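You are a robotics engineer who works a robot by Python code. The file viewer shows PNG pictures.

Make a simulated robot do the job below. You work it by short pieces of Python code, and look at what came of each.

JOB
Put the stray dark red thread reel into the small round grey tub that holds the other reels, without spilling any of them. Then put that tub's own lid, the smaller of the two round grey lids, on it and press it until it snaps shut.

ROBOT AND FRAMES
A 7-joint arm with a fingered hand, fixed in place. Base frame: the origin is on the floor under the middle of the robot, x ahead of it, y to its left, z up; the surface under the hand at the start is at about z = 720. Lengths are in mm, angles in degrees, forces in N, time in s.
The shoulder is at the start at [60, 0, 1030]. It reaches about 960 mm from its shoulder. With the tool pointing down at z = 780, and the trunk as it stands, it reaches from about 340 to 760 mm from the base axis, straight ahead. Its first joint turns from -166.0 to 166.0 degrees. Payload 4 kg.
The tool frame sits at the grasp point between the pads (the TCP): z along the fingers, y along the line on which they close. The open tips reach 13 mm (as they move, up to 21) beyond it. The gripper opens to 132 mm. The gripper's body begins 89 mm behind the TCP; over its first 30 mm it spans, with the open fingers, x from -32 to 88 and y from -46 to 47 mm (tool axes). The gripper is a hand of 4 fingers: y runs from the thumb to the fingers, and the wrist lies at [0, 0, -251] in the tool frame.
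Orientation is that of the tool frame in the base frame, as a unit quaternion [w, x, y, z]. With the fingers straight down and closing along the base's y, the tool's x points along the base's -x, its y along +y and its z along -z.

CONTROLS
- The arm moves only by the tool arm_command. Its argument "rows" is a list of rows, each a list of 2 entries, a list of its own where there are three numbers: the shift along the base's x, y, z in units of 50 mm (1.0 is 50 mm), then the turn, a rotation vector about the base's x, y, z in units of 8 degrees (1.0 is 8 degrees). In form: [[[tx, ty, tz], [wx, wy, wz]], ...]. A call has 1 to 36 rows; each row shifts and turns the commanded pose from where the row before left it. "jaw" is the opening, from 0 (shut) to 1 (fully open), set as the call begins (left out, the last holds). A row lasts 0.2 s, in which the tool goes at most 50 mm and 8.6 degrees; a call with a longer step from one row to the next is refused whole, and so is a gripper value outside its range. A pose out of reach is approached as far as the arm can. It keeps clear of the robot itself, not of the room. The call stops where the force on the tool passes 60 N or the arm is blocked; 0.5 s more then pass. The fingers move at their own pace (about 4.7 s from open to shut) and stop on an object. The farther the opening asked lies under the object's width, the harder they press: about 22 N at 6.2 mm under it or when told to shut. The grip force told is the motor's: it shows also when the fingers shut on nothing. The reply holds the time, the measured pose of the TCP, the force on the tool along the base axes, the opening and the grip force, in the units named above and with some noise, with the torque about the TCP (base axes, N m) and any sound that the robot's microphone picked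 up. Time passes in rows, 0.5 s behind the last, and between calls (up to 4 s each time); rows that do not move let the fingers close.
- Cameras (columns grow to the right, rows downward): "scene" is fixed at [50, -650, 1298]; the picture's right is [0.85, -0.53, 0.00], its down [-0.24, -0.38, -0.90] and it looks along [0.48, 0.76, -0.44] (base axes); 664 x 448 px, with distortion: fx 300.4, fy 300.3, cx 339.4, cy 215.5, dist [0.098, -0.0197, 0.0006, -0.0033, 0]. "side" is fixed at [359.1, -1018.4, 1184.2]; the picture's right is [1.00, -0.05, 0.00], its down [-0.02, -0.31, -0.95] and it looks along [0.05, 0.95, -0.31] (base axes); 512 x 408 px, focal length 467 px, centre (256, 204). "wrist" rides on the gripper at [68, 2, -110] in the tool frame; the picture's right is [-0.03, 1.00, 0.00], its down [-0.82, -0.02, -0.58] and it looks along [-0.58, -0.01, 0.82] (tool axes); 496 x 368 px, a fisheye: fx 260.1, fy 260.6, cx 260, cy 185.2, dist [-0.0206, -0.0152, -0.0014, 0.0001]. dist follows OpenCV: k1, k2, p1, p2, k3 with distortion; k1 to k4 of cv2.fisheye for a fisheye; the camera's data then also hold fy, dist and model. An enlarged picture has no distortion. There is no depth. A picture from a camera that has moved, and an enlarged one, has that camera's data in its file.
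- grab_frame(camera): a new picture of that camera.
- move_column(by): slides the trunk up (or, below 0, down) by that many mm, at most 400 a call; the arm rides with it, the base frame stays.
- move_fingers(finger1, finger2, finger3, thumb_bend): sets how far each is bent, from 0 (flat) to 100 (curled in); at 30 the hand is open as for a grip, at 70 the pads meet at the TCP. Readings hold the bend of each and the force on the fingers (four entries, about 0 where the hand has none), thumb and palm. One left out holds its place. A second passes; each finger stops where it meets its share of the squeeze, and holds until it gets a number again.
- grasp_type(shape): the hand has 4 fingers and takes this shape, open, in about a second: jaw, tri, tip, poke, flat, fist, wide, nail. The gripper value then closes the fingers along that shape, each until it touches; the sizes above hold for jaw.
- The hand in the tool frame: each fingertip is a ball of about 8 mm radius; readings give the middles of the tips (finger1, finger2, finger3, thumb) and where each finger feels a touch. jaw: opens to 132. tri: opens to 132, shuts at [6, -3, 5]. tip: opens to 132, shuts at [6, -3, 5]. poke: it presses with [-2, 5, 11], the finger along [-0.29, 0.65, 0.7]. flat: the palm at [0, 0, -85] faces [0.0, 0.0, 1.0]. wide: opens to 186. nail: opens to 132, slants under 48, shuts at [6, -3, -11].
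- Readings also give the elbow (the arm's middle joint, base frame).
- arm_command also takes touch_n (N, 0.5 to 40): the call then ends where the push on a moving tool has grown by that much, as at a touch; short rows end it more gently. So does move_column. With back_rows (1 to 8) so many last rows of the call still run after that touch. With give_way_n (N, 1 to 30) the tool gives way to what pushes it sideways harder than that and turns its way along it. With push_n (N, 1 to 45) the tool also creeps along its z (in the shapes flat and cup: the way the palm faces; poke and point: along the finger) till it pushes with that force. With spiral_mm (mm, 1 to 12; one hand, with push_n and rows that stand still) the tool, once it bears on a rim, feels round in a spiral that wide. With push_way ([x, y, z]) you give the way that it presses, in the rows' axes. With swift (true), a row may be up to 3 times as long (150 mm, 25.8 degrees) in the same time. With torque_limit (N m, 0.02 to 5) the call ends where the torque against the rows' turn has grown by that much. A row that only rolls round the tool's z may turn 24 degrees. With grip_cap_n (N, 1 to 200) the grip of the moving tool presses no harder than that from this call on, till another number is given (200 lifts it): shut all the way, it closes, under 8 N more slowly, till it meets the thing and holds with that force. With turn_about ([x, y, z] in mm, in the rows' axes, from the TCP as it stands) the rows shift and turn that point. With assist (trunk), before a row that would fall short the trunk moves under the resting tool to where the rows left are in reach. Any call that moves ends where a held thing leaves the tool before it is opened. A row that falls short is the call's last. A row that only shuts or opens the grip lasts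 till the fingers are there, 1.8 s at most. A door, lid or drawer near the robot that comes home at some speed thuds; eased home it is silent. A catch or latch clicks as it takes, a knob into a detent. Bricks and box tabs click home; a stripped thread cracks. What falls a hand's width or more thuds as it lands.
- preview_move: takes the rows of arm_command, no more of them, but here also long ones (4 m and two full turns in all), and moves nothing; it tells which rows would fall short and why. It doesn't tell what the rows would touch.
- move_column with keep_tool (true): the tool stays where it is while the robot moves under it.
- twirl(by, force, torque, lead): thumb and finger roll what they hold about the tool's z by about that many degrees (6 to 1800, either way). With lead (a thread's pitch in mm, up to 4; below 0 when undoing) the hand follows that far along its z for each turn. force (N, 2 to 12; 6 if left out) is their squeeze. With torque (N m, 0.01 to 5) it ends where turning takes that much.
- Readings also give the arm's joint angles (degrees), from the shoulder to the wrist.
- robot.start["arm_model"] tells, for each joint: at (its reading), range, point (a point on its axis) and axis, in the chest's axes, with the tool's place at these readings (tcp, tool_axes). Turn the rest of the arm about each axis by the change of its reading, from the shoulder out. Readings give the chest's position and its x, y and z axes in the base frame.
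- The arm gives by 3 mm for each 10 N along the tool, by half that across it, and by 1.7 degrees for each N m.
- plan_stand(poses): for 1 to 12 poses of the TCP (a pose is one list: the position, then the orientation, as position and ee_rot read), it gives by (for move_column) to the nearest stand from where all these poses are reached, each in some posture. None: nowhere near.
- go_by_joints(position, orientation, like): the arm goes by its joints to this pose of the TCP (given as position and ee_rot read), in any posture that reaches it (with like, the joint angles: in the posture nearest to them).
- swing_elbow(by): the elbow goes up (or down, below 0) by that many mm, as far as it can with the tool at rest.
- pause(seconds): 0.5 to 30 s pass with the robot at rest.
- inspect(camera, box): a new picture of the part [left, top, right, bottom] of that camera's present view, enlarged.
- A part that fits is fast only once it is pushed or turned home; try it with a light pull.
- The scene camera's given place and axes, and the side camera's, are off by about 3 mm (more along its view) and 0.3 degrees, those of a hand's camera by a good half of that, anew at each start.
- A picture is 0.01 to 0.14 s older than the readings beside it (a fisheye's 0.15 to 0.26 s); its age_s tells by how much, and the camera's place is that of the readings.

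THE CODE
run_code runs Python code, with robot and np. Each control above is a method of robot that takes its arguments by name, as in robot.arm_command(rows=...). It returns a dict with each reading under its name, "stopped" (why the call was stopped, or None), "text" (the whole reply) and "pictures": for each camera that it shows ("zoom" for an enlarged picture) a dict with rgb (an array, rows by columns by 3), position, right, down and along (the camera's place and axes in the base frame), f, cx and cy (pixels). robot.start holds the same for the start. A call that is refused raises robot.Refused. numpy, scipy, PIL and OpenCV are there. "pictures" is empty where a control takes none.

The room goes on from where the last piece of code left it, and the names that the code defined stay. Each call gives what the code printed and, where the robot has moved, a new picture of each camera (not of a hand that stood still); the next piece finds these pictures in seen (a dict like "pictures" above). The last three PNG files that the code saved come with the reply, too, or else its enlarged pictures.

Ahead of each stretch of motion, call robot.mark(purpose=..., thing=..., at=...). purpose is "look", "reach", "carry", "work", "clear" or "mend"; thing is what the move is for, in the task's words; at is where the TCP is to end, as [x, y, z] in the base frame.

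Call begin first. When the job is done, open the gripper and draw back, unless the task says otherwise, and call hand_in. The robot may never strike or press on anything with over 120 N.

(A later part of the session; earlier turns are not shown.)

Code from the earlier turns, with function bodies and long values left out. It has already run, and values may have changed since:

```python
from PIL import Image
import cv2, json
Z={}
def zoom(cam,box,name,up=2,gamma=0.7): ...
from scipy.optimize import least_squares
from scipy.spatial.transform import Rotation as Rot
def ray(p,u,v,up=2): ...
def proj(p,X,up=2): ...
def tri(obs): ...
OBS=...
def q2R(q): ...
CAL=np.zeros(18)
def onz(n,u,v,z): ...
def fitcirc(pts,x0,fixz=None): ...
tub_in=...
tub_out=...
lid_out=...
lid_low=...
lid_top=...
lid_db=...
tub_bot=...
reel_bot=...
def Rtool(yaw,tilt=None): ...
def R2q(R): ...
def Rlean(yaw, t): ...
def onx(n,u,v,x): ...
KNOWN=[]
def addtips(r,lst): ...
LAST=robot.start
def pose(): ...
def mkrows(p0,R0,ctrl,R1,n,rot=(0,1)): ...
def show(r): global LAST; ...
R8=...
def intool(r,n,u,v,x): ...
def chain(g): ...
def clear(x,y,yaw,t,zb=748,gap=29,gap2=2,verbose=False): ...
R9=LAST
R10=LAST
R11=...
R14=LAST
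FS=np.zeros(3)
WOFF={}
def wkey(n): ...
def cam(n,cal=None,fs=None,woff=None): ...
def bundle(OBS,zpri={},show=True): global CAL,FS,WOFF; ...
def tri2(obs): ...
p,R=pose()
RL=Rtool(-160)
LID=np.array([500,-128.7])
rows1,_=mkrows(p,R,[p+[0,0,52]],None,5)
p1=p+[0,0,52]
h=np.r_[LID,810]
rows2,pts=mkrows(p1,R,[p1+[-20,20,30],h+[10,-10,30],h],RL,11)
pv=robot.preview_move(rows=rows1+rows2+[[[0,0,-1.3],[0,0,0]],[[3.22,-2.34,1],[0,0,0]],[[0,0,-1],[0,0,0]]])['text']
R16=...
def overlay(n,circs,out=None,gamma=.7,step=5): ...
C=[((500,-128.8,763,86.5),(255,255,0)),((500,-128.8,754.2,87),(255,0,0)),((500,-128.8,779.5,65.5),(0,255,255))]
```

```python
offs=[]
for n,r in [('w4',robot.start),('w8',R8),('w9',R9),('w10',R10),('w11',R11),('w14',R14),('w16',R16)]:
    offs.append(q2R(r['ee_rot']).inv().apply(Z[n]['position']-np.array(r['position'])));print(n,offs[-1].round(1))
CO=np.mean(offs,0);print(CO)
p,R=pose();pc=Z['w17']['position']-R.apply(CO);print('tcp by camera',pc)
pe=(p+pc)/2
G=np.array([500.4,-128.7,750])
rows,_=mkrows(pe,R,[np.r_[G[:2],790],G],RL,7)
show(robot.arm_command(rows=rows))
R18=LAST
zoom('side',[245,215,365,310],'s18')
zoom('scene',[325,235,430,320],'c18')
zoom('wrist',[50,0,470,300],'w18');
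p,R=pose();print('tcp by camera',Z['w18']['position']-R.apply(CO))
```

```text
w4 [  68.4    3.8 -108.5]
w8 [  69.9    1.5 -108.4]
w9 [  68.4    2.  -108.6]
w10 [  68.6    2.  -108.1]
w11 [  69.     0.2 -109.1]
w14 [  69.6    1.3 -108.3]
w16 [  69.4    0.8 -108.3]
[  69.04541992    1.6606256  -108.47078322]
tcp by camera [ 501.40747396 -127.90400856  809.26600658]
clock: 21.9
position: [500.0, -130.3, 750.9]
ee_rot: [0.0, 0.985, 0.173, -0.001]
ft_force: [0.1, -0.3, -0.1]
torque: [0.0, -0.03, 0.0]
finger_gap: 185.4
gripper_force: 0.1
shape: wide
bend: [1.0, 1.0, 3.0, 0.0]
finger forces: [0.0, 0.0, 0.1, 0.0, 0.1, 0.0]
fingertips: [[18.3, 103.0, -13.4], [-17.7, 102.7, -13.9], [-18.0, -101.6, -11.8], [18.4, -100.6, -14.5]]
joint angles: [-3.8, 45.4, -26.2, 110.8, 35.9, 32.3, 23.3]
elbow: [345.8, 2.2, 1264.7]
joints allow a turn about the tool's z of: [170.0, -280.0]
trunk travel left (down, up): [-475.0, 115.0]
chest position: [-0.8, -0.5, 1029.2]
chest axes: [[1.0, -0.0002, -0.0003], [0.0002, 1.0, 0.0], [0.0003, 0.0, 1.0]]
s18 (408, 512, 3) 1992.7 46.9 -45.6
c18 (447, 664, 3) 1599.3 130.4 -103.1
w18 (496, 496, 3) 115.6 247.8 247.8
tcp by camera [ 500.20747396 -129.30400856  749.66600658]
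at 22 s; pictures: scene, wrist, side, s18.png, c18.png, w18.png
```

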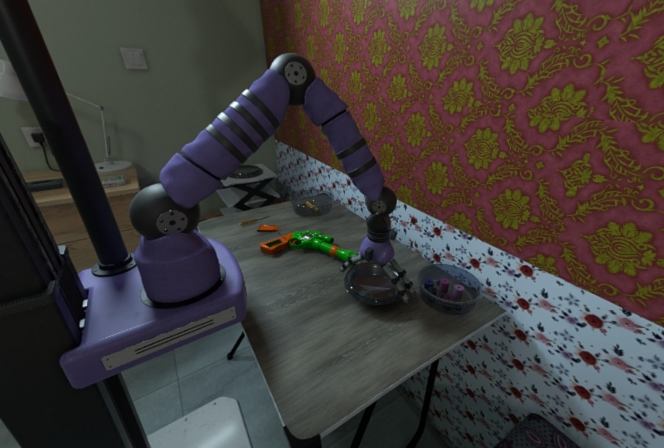

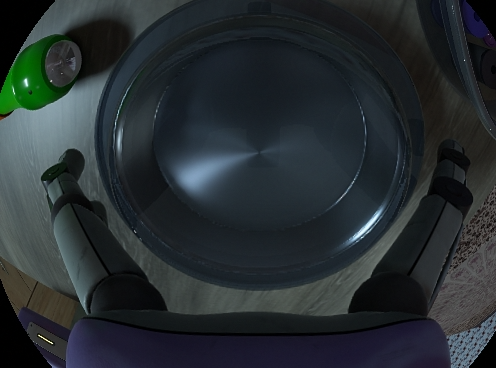

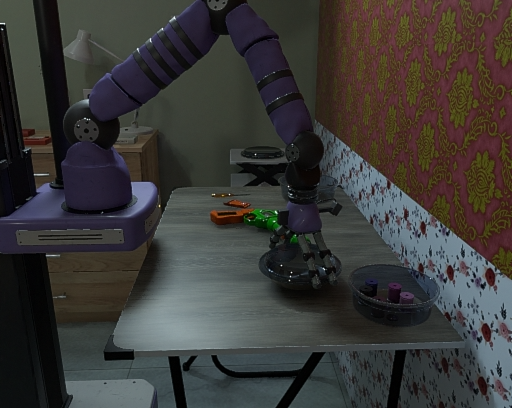

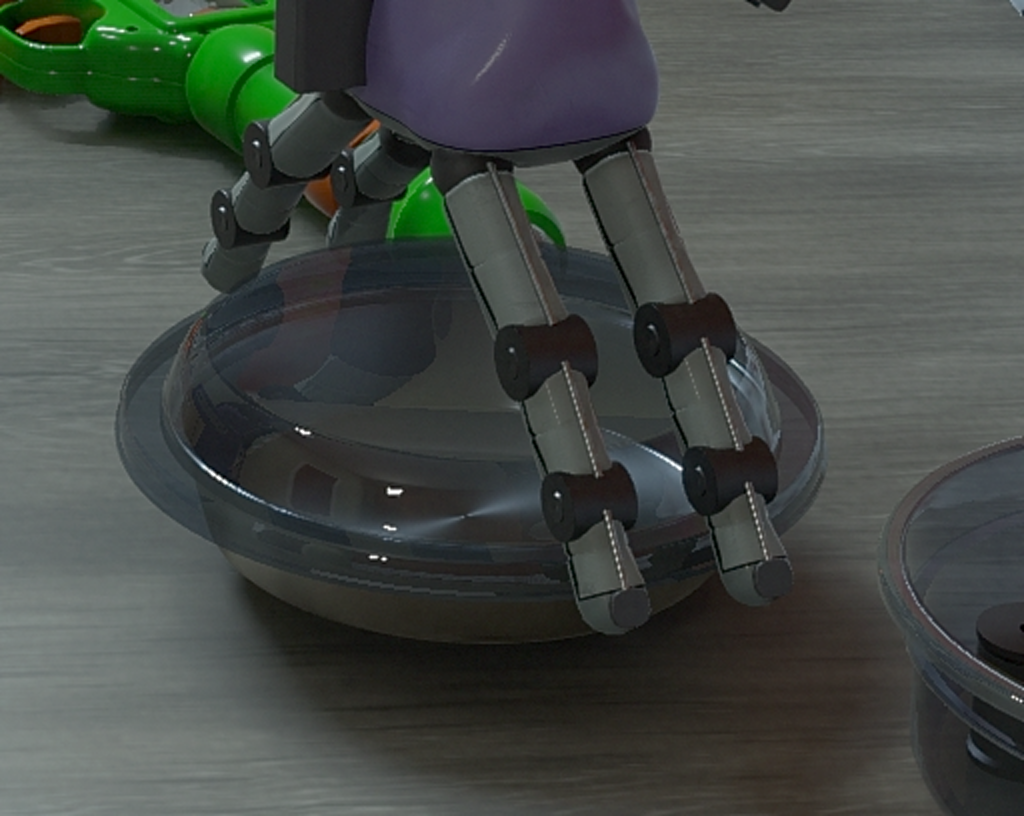

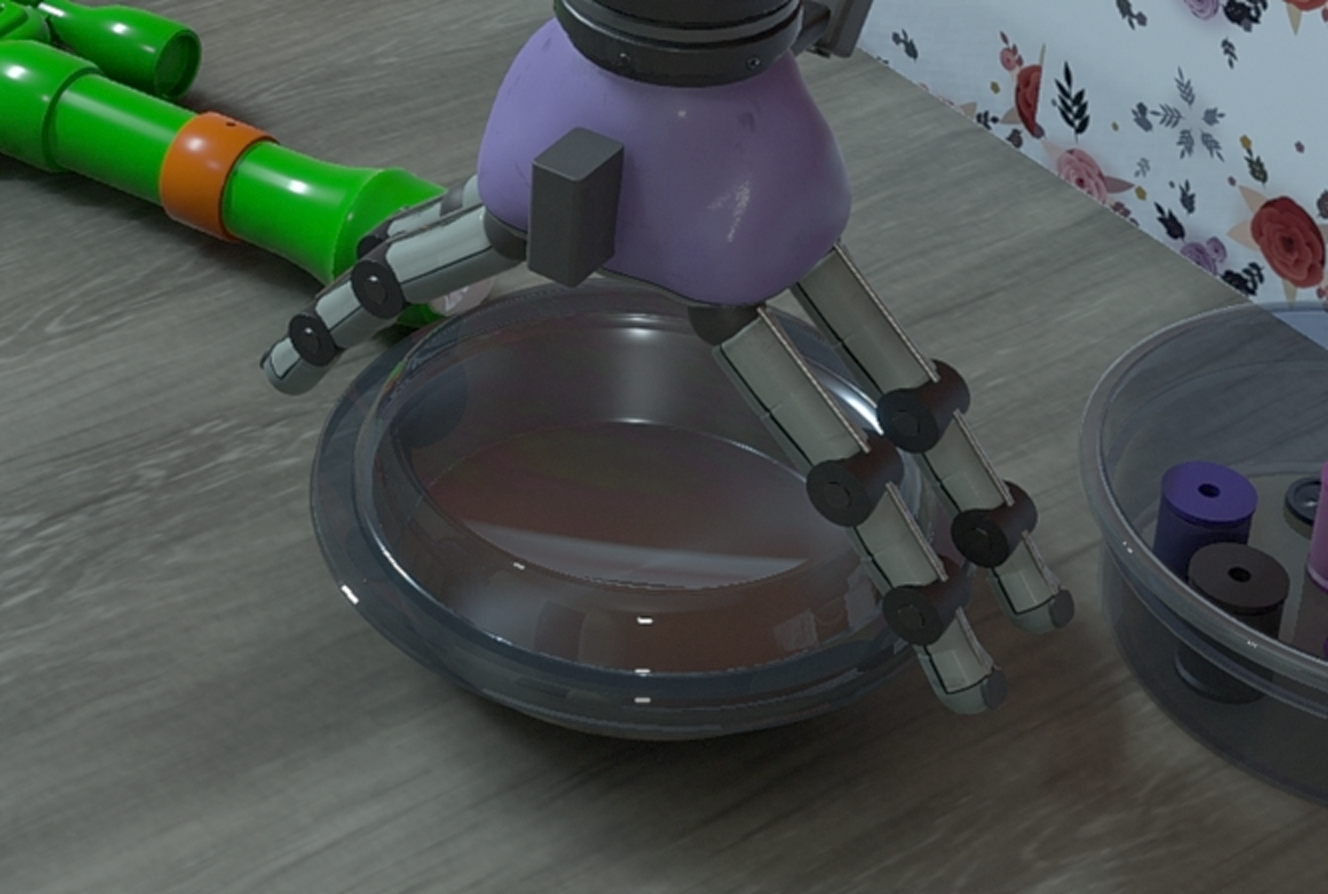

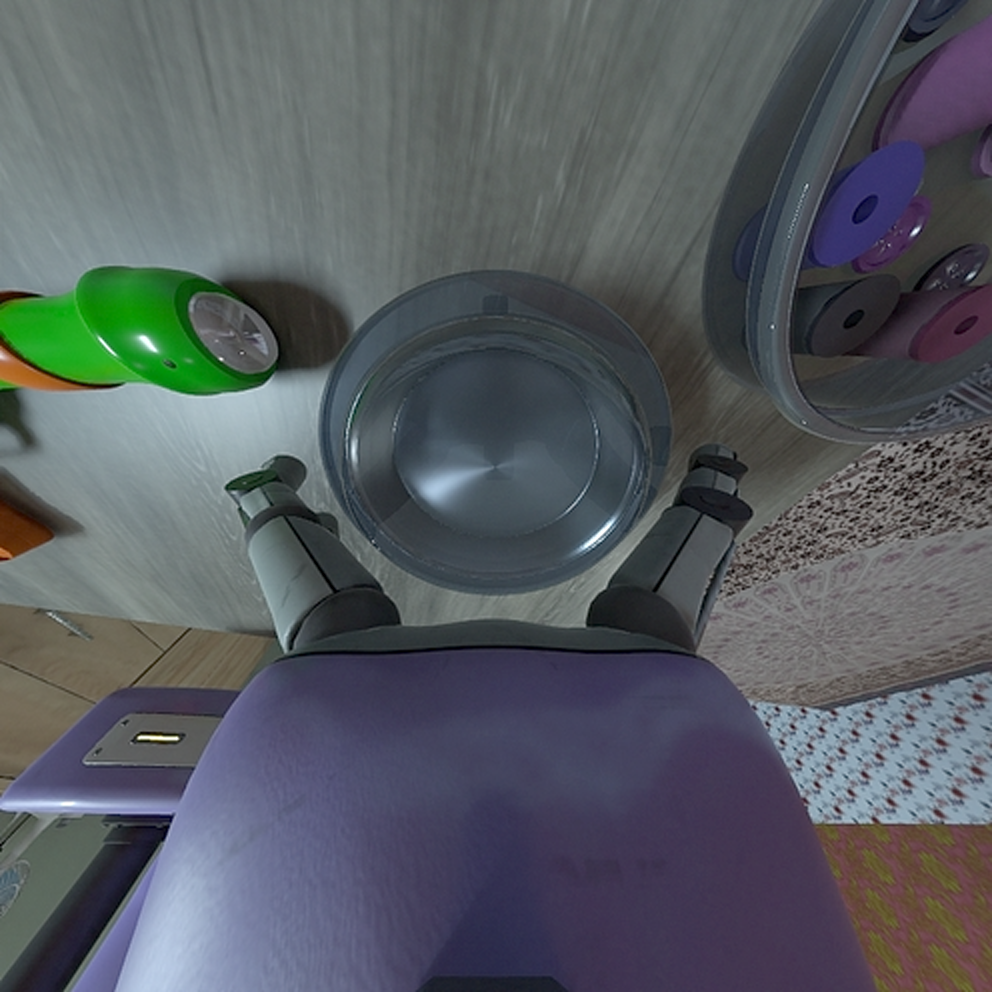

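```python
show(robot.arm_command(rows=[[[0,0,0],[0,0,0]]],jaw=150/186,grip_cap_n=12))
R19=LAST
zoom('side',[245,215,365,310],'s19')
zoom('scene',[325,235,430,320],'c19')
zoom('wrist',[90,40,430,300],'w19');
```

```text
clock: 23.0
position: [501.2, -130.8, 752.1]
ee_rot: [0.001, 0.985, 0.173, -0.001]
ft_force: [0.2, -0.1, 3.2]
mean force: [-0.16, -0.07, 1.56]
torque: [-0.04, 0.0, 0.0]
finger_gap: 169.1
gripper_force: 11.9
shape: wide
bend: [13.0, 13.0, 13.0, 3.0]
finger forces: [9.3, 9.6, 10.1, 0.1, 8.4, 0.1]
fingertips: [[19.4, 92.1, -5.9], [-18.3, 92.3, -5.9], [-17.6, -91.6, -7.2], [18.0, -91.3, -5.3]]
touch: [[16.5, 85.5, -10.8], [-17.4, 85.4, -10.8], [-16.3, -86.5, -10.8], [18.0, -84.6, -11.1]]
joint angles: [-3.9, 45.2, -26.3, 110.8, 35.8, 32.4, 23.4]
elbow: [346.8, 2.8, 1265.5]
joints allow a turn about the tool's z of: [170.0, -280.0]
trunk travel left (down, up): [-475.0, 115.0]
chest position: [-1.1, -0.5, 1029.3]
chest axes: [[1.0, -0.0002, 0.0], [0.0002, 1.0, 0.0], [0.0, 0.0, 1.0]]
s19 (408, 512, 3) 1992.7 46.9 -45.6
c19 (447, 664, 3) 1599.3 130.4 -103.1
w19 (496, 496, 3) 268.6 247.8 275.6
at 23 s; pictures: scene, wrist, side, s19.png, c19.png, w19.png
```

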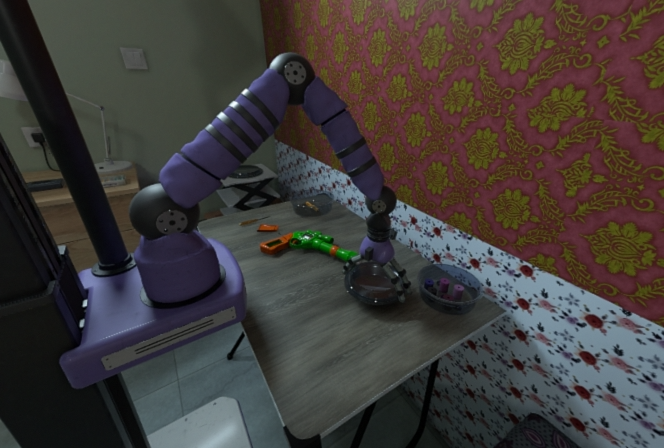

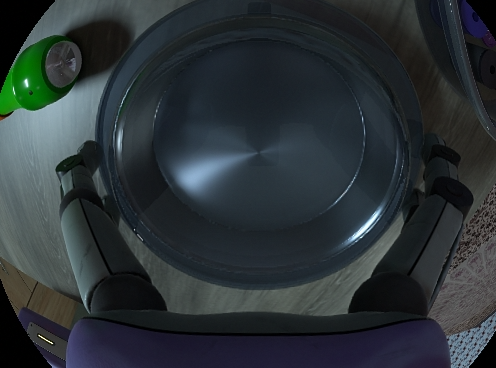

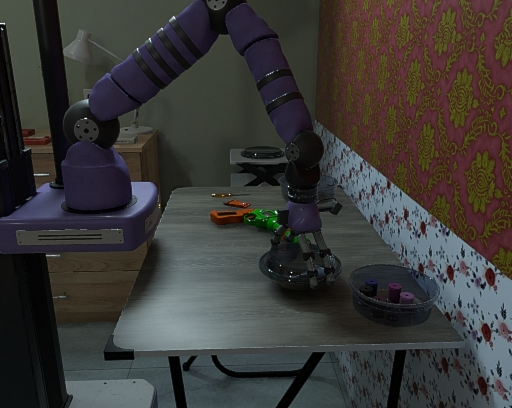

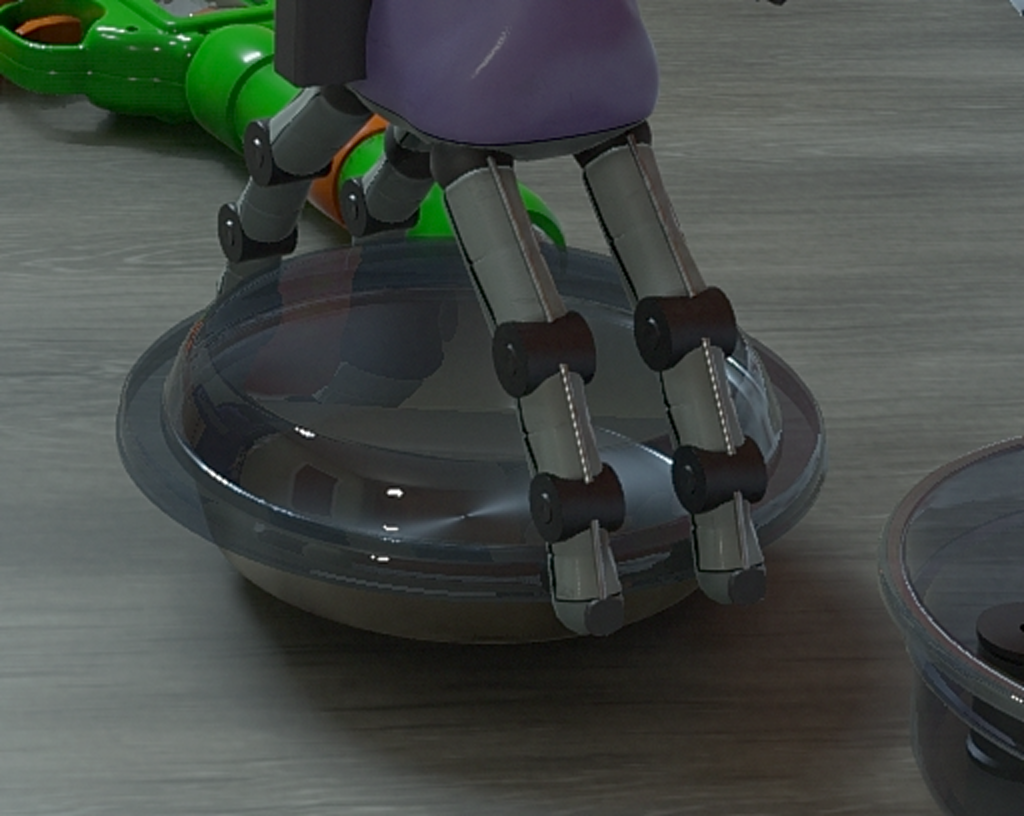

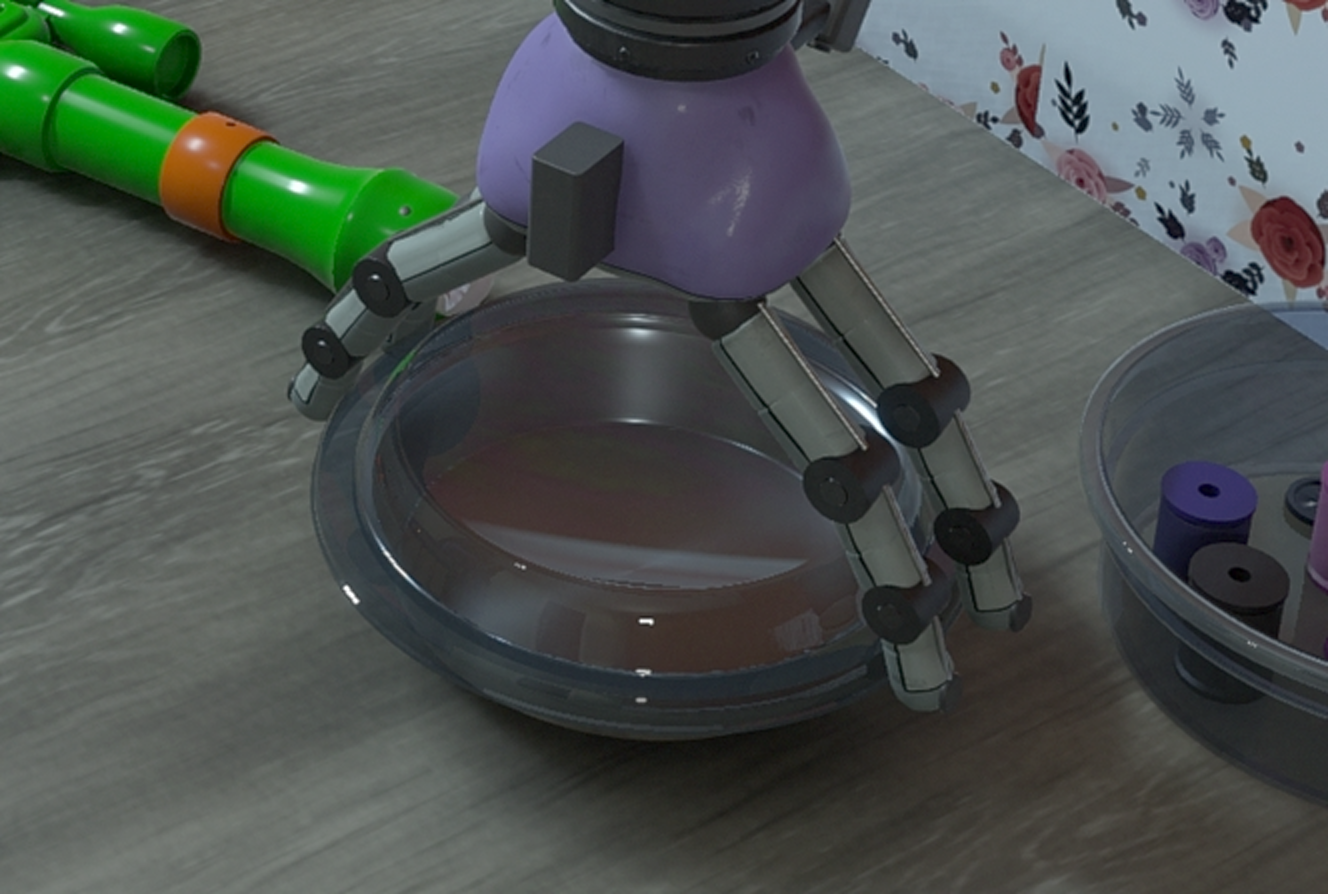

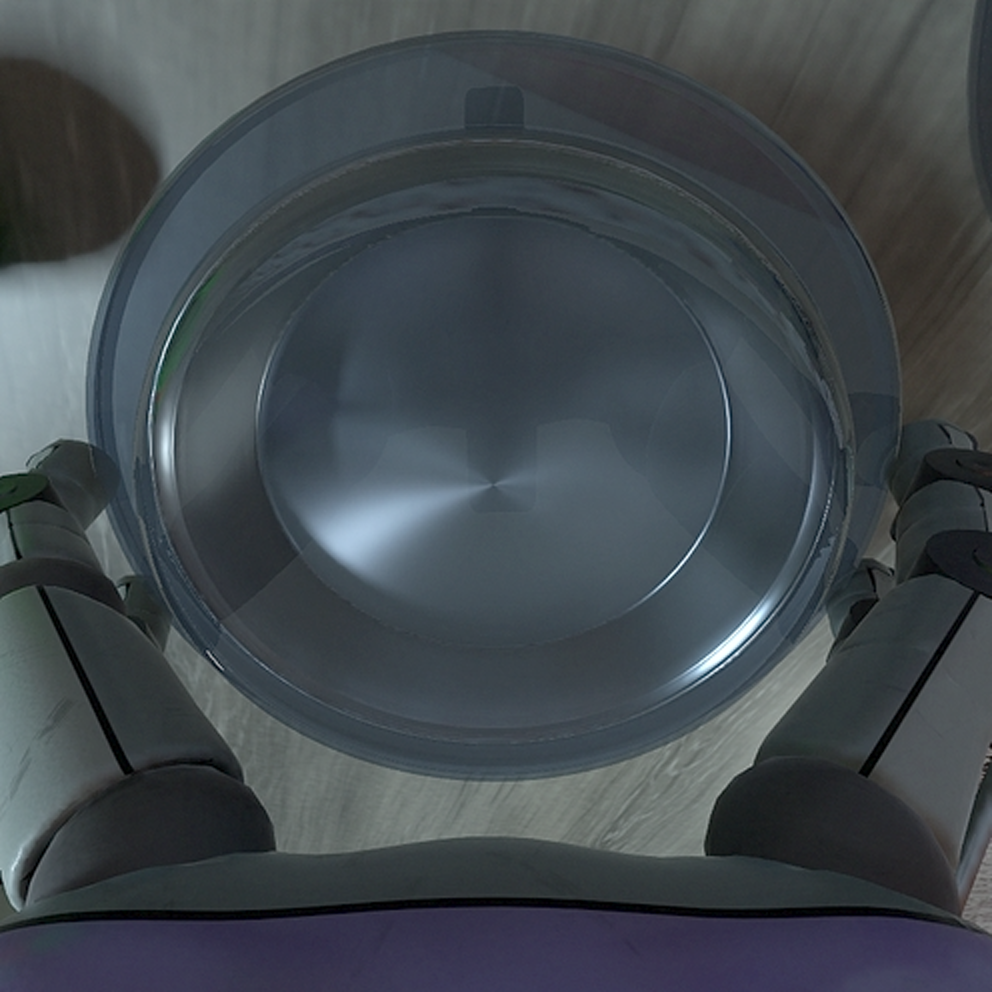

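```python
p=np.array([500.5,-129.6,750.5]);R=pose()[1]
h=p+[159.8,-116.4,0];h[2]=777
rows,pts=mkrows(p,R,[p+[0,0,50],p+[0,0,65],h+[0,0,45],h+[0,0,25],h],None,16)
print(pts.round())
robot.mark(purpose='carry',thing="the tub's own lid, the smaller round grey lid",at=[h[0],h[1],763])
show(robot.arm_command(rows=rows))
R20=LAST
zoom('side',[345,245,447,330],'s20')
zoom('scene',[408,248,496,320],'c20')
zoom('wrist',[90,40,430,300],'w20');
p,R=pose();print('tcp by camera',Z['w20']['position']-R.apply(CO))
```

```text
[[ 500. -130.  750.]
 [ 501. -130.  753.]
 [ 501. -130.  761.]
 [ 502. -131.  773.]
 [ 508. -135.  787.]
 [ 521. -145.  797.]
 [ 537. -156.  803.]
 [ 555. -169.  807.]
 [ 573. -183.  809.]
 [ 592. -196.  810.]
 [ 610. -209.  809.]
 [ 627. -222.  807.]
 [ 642. -232.  803.]
 [ 653. -241.  797.]
 [ 659. -245.  788.]
 [ 660. -246.  780.]
 [ 660. -246.  777.]]
clock: 26.7
position: [660.3, -246.6, 777.2]
ee_rot: [0.0, 0.985, 0.173, -0.001]
ft_force: [-0.4, 0.2, -0.7]
torque: [0.0, -0.04, -0.01]
finger_gap: 169.4
gripper_force: 11.5
shape: wide
bend: [13.0, 14.0, 13.0, 3.0]
finger forces: [9.6, 10.2, 11.3, 0.0, 9.0, 0.0]
fingertips: [[19.4, 92.1, -5.9], [-17.8, 91.5, -5.5], [-18.0, -92.4, -5.9], [18.0, -91.3, -5.3]]
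touch: [[16.5, 84.1, -10.0], [-17.2, 84.1, -9.5], [-17.1, -85.5, -9.3], [16.1, -85.5, -10.3]]
joint angles: [9.4, 66.0, -29.2, 57.7, 30.0, 63.0, 33.2]
elbow: [401.1, -72.9, 1149.8]
joints allow a turn about the tool's z of: [150.0, -240.0]
trunk travel left (down, up): [-475.0, 115.0]
chest position: [-0.9, -0.5, 1029.2]
chest axes: [[1.0, -0.0001, -0.0002], [0.0001, 1.0, 0.0], [0.0002, 0.0, 1.0]]
s20 (408, 512, 3) 2241.8 -416.0 -196.8
c20 (447, 664, 3) 1884.8 -362.3 -199.2
w20 (496, 496, 3) 268.6 247.8 275.6
tcp by camera [ 659.50747396 -244.90400856  776.46600658]
at 27 s; pictures: scene, wrist, side, s20.png, c20.png, w20.png
```

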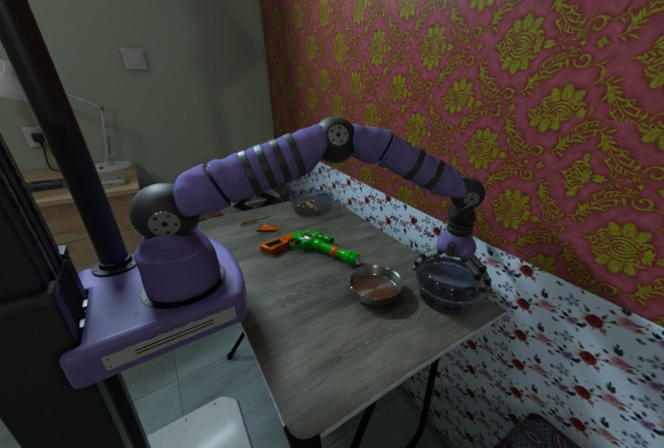

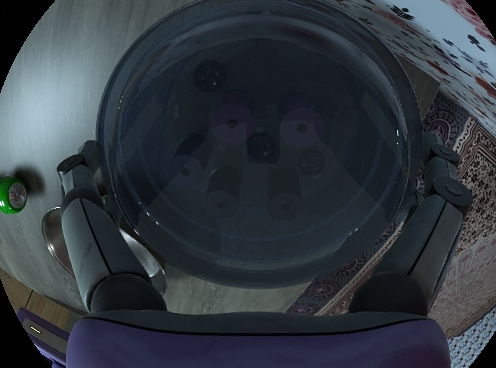

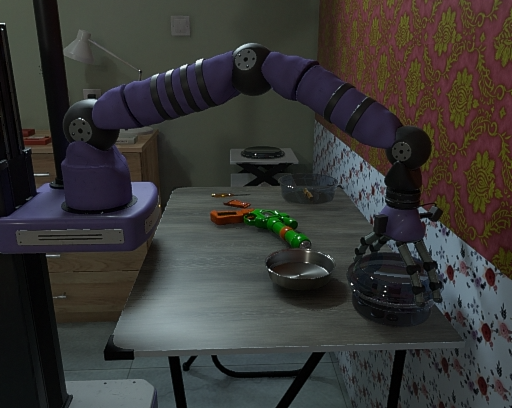

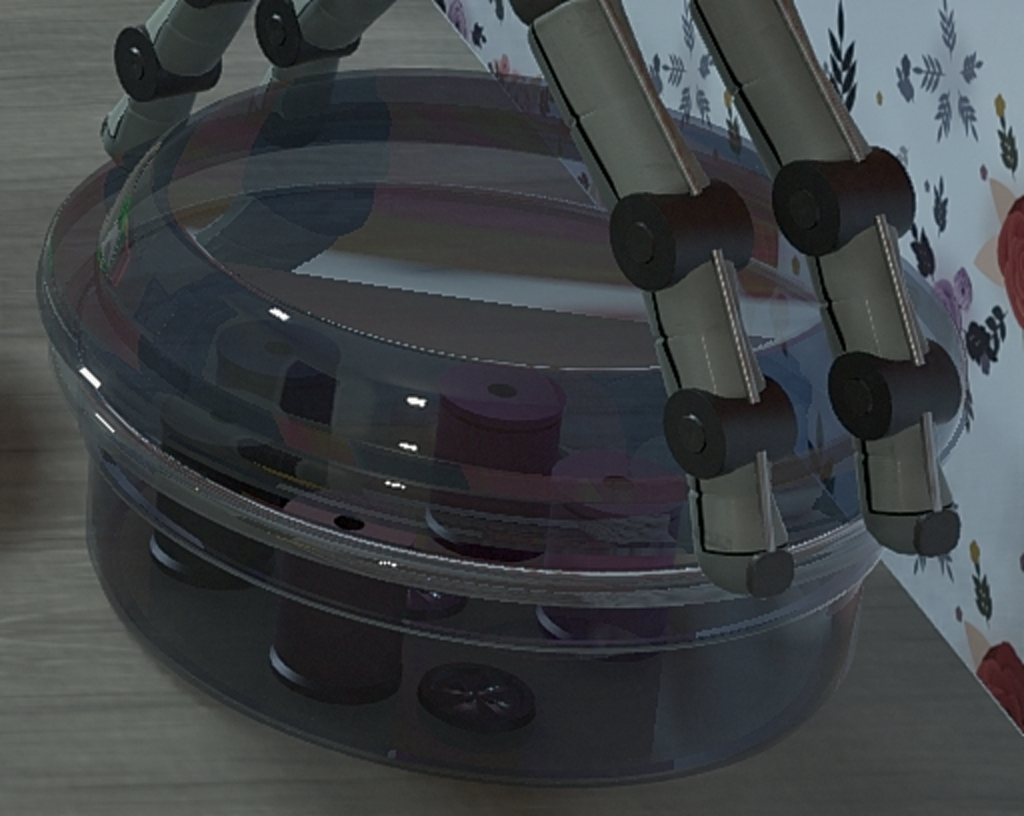

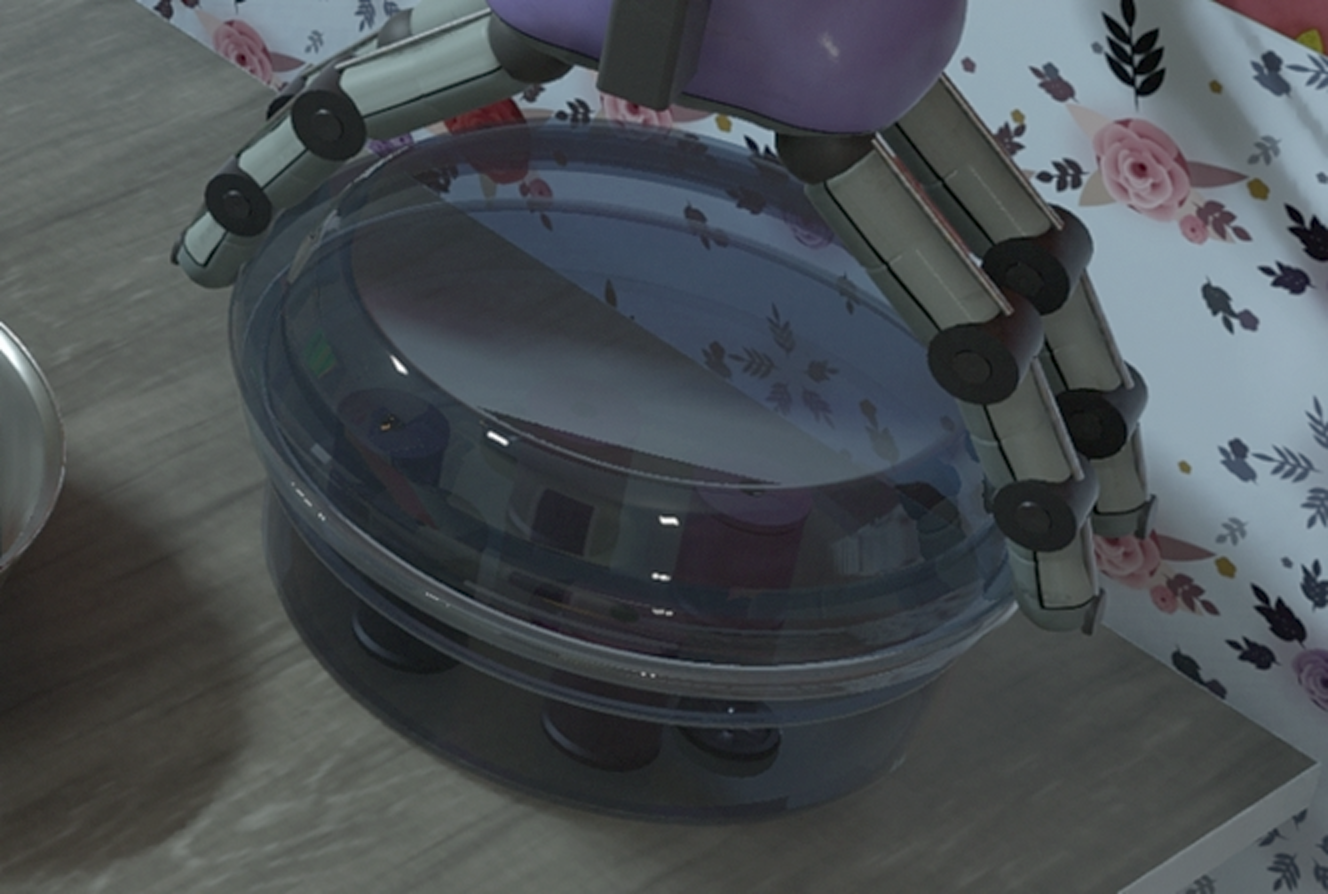

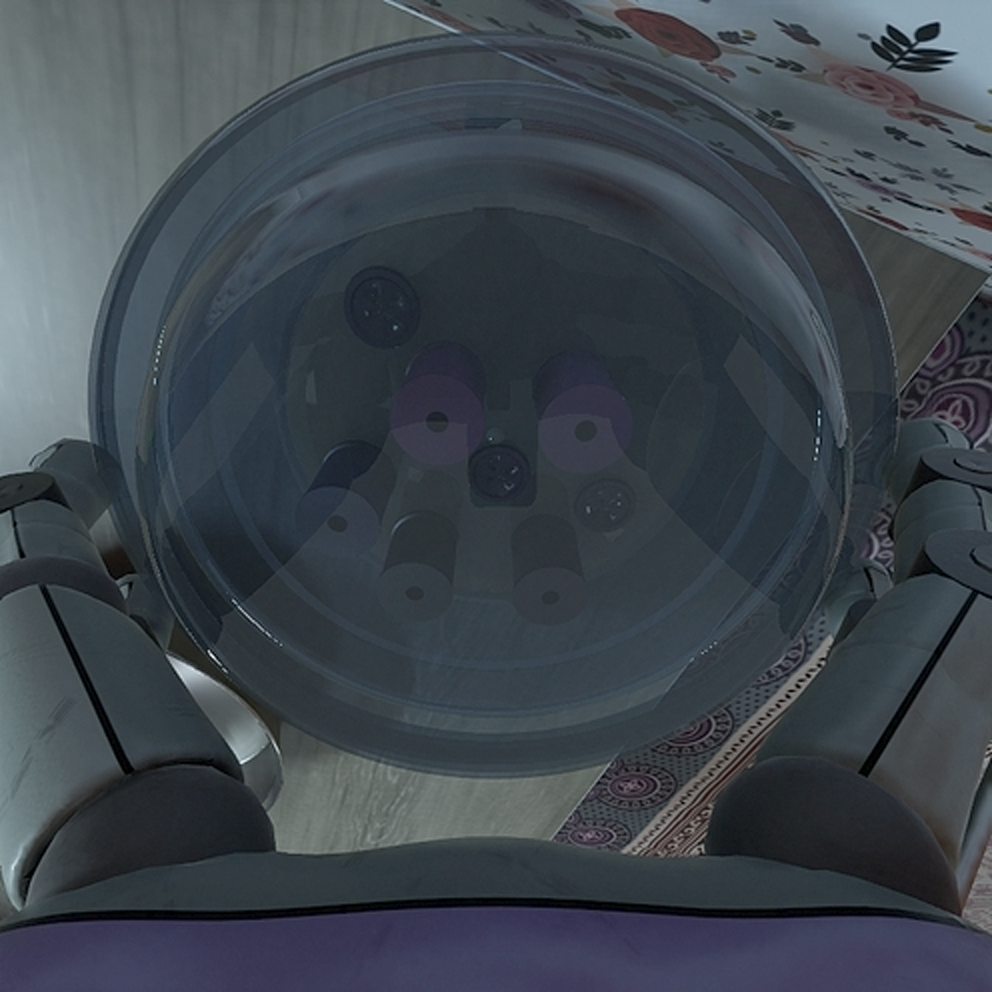

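```python
for k,u,v in [('mag',436,421),('pink',584,431),('blue',338,523),('black',415,593),('set',549,597),('mark',492,435),('btn3',382,306)]: OBS[k]+=[('w20',u,v)]
P=bundle(OBS)
from scipy.ndimage import map_coordinates,gaussian_filter,gaussian_filter1d
def edgepts(n,c,w=2.5,angs=range(0,360,4)):
    g=gaussian_filter((Z[n]['rgb']/255.).mean(2)**.7,.6);p=cam(n);out=[]
    rs=np.arange(-w,w,.1)+c[3]
    for a in np.radians(list(angs)):
        uv=proj(p,np.c_[c[0]+rs*np.cos(a),c[1]+rs*np.sin(a),c[2]+0*rs])
        s=map_coordinates(g,[uv[:,1]/2-.5,uv[:,0]/2-.5],order=1,mode='nearest')
        d=np.abs(np.gradient(gaussian_filter1d(s,2)));i=d.argmax()
        if 2<i<len(rs)-3 and d[i]>.002: out.append(tuple(uv[i]))
    return out
def fitz(n,pts,z,x0):
    W=np.array([onz(n,u,v,z)[:2] for u,v in pts])
    s=least_squares(lambda x:np.linalg.norm(W-x[:2],axis=1)-x[2],x0,loss='cauchy',f_scale=.25)
    return s.x.round(2),len(pts),np.median(np.abs(s.fun)).round(2)
for z in (761,762.5): print('lid on bowl',z,fitz('w17',edgepts('w17',(500.4,-128.7,762,86.3)),z,[500,-129,86]))
for z in (785,786,787,788): print('lid',z,fitz('w20',edgepts('w20',(660,-245.6,786.5,86.3)),z,[660,-245,86]))
for z in (768,770): print('tub',z,fitz('w12',edgepts('w12',(660.3,-245.7,769,84),w=2),z,[660,-245,84]),fitz('w12',tub_out['w12'],z,[660,-245,84]),fitz('w12',tub_in['w12']+[(500,815)],z,[660,-245,84]))
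C=[((660.2,-245.6,786.5,86.3),(255,255,0)),((660.2,-245.6,779,86.8),(255,0,0)),((660.2,-245.6,804,65.5),(0,255,255)),((660.2,-245.6,769,84.3),(0,255,0))]
for n in('w20','s20','c20'): overlay(n,C,gamma=.55)
```

```text
cal [[ 1.57  0.26 -2.6   0.13  0.13 -0.08]
 [ 2.46 -0.17  2.08  0.13  0.05 -0.02]
 [ 1.06  1.39 -5.04  0.13 -0.24  0.06]] [-0.07  0.28  0.3 ] cost 45.7
[[0.32, -0.65, 0.37, -0.03, 0.0, 0.0], [0.03, -0.03, -0.38, 0.03, -0.0, -0.01], [-0.12, 0.25, -0.24, 0.02, -0.03, 0.05], [0.27, 0.27, 0.22, 0.02, -0.0, -0.0], [-0.83, 0.07, 0.13, -0.04, -0.03, -0.04], [1.02, -0.86, -0.08, 0.01, 0.04, 0.01]]
stray [ 230.1 -178.8  752.6]
blue [ 631.7 -205.7  754.6]
black [ 612.7 -233.6  754.8]
mag [ 671.7 -225.6  754.6]
pink [ 681.6 -263.5  754.6]
btn [ 647.6 -290.8  725.2]
btn2 [ 647.4 -250.6  725.6]
bowlc [ 500.  -129.5  732.8]
held [ 624.2 -277.1  810.2]
mark [ 659.8 -245.2  723.3]
btn3 [ 687.2 -202.5  724.2]
set [ 624.9 -275.9  754.5]
corner [ 748.8 -362.7  720.1]
dot [518.6   7.3 763.5]
lid on bowl 761 (array([ 499.28, -129.61,   87.38]), 90, np.float64(0.21))
lid on bowl 762.5 (array([ 499.93, -129.39,   86.56]), 90, np.float64(0.2))
lid 785 (array([ 658.41, -245.57,   87.84]), 64, np.float64(0.31))
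lid 786 (array([ 659.08, -245.37,   87.  ]), 64, np.float64(0.31))
lid 787 (array([ 659.75, -245.16,   86.16]), 64, np.float64(0.3))
lid 788 (array([ 660.42, -244.96,   85.32]), 64, np.float64(0.3))
tub 768 (array([ 659.7 , -245.78,   84.66]), 77, np.float64(0.45)) (array([ 660.51, -245.1 ,   84.06]), 8, np.float64(0.47)) (array([ 660.62, -244.31,   80.32]), 6, np.float64(0.79))
tub 770 (array([ 659.8 , -245.73,   83.68]), 77, np.float64(0.45)) (array([ 661.01, -244.85,   83.48]), 8, np.float64(0.29)) (array([ 660.75, -244.26,   79.37]), 6, np.float64(0.79))
at 27 s; pictures: w20.png, s20.png, c20.png
```

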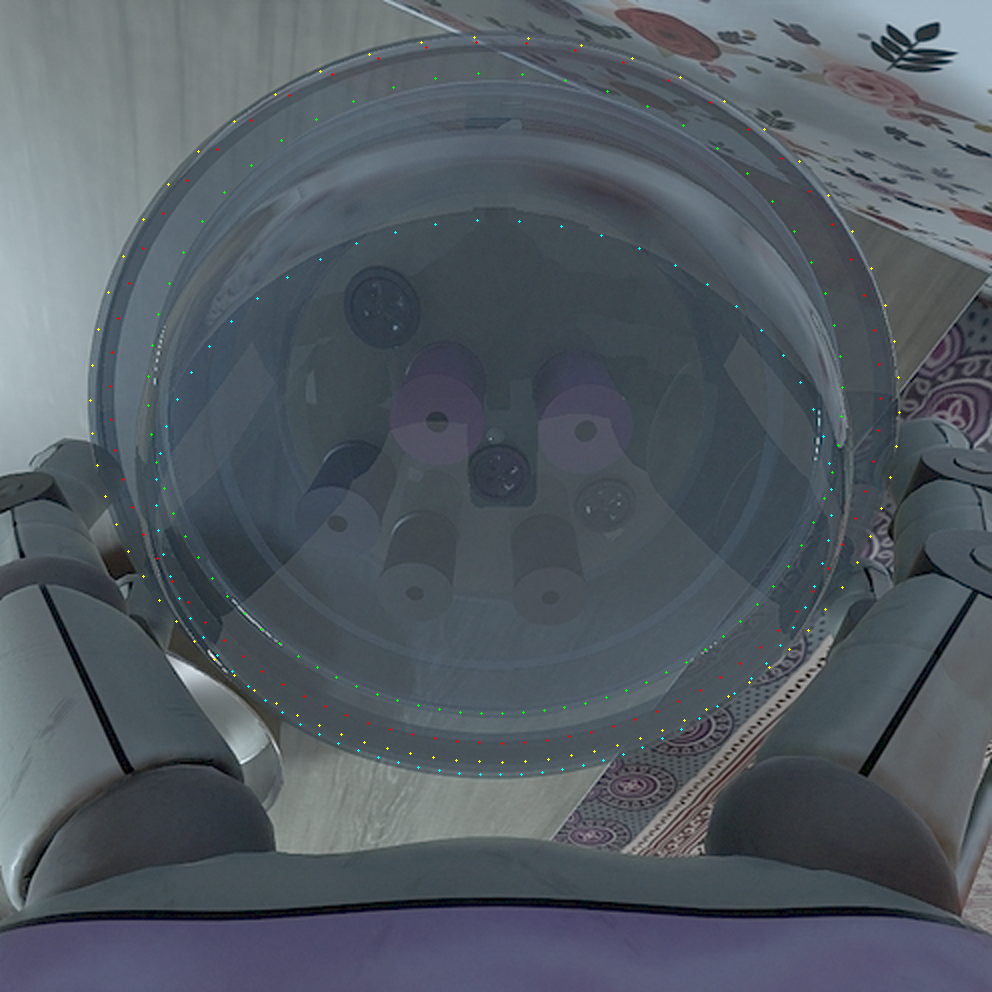

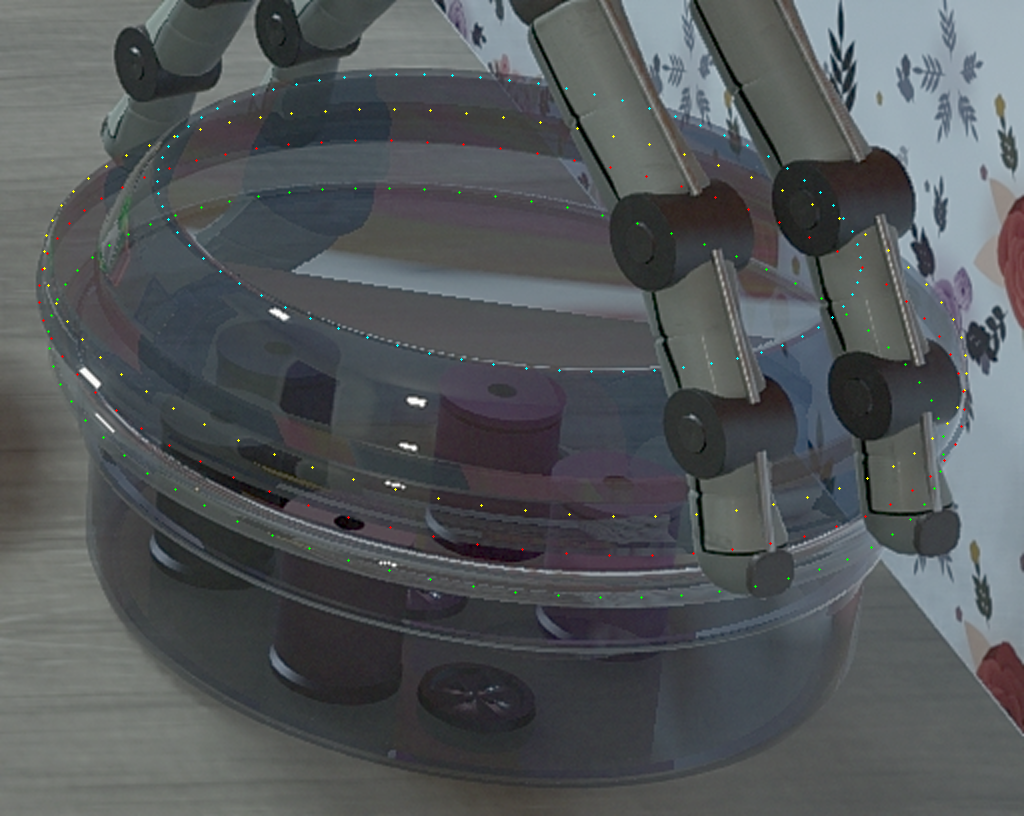

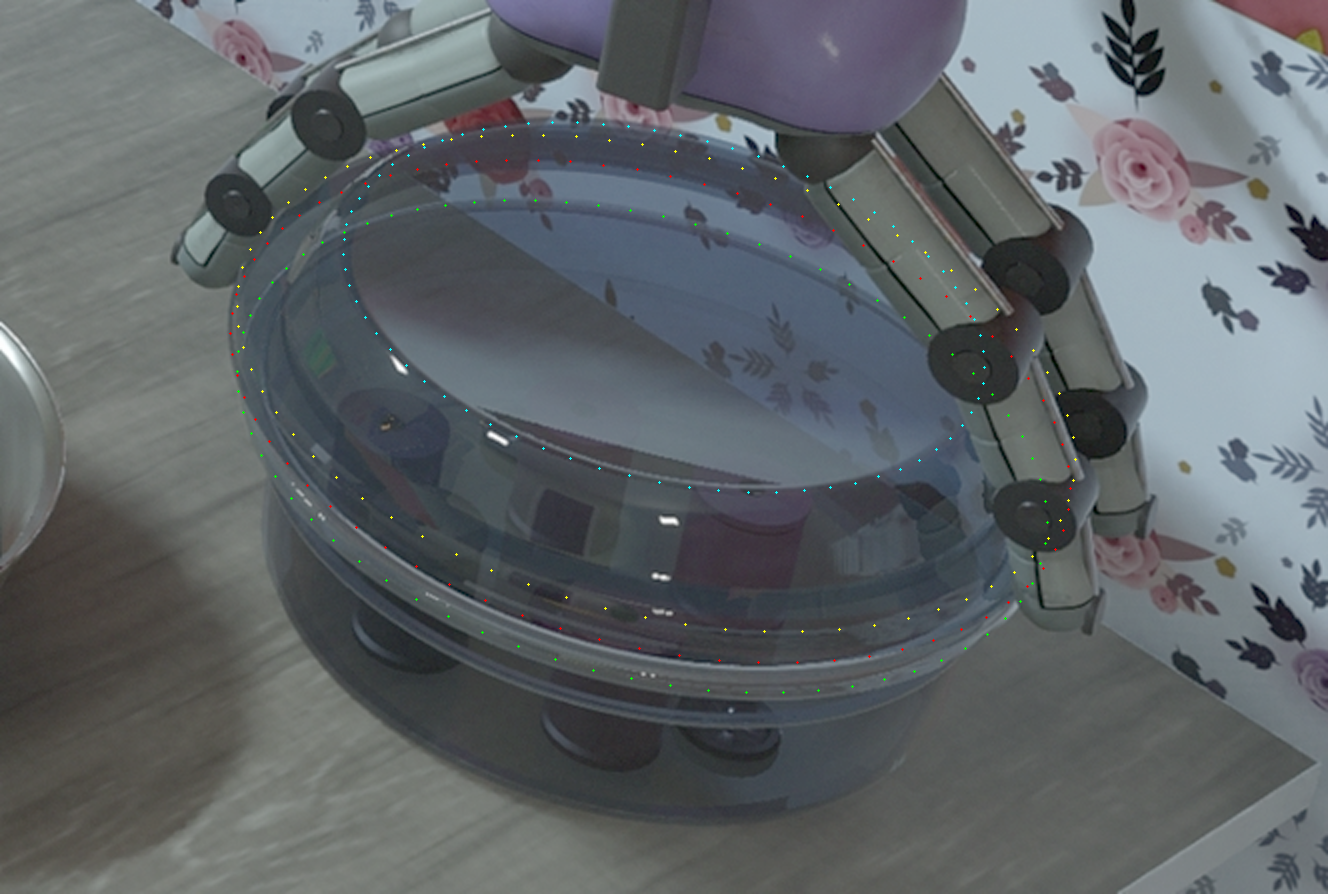

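```python
rows=[[[0.002,-0.002,-3/50],[0,0,0]]]*2+[[[0,0,-1.5/50],[0,0,0]]]*7
show(robot.arm_command(rows=rows,touch_n=4))
R21=LAST
zoom('side',[345,245,447,330],'s21',gamma=.55)
zoom('scene',[408,248,496,320],'c21',gamma=.55)
zoom('wrist',[90,40,430,300],'w21',gamma=.55);
p,R=pose();print('tcp by camera',Z['w21']['position']-R.apply(CO))
```

```text
clock: 29.3
position: [659.8, -246.0, 762.5]
ee_rot: [0.001, 0.985, 0.173, -0.001]
ft_force: [0.1, 0.1, 2.0]
torque: [-0.03, 0.02, 0.0]
finger_gap: 169.4
gripper_force: 11.8
shape: wide
bend: [13.0, 14.0, 13.0, 3.0]
finger forces: [10.0, 10.0, 11.8, 0.1, 8.7, 0.0]
fingertips: [[19.4, 92.1, -5.9], [-17.8, 91.5, -5.5], [-18.0, -92.4, -5.9], [18.0, -90.4, -6.7]]
touch: [[17.1, 85.2, -10.8], [-16.7, 85.1, -9.9], [-17.5, -85.9, -9.6], [16.6, -84.8, -10.6]]
joint angles: [9.5, 67.1, -28.8, 57.9, 30.2, 61.6, 33.1]
elbow: [405.3, -78.0, 1143.9]
joints allow a turn about the tool's z of: [150.0, -240.0]
trunk travel left (down, up): [-475.0, 115.0]
chest position: [-1.0, -0.5, 1029.2]
chest axes: [[1.0, -0.0001, -0.0001], [0.0001, 1.0, -0.0001], [0.0001, 0.0001, 1.0]]
stopped in row 9: the force on the tool changed by as much as was asked; the commanded pose now lies on the row's line, as far along as the tool got
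s21 (408, 512, 3) 2241.8 -416.0 -196.8
c21 (447, 664, 3) 1884.8 -362.3 -199.2
w21 (496, 496, 3) 268.6 247.8 275.6
tcp by camera [ 659.74499233 -245.41750426  763.58683842]
at 29 s; pictures: scene, wrist, side, s21.png, c21.png, w21.png
```

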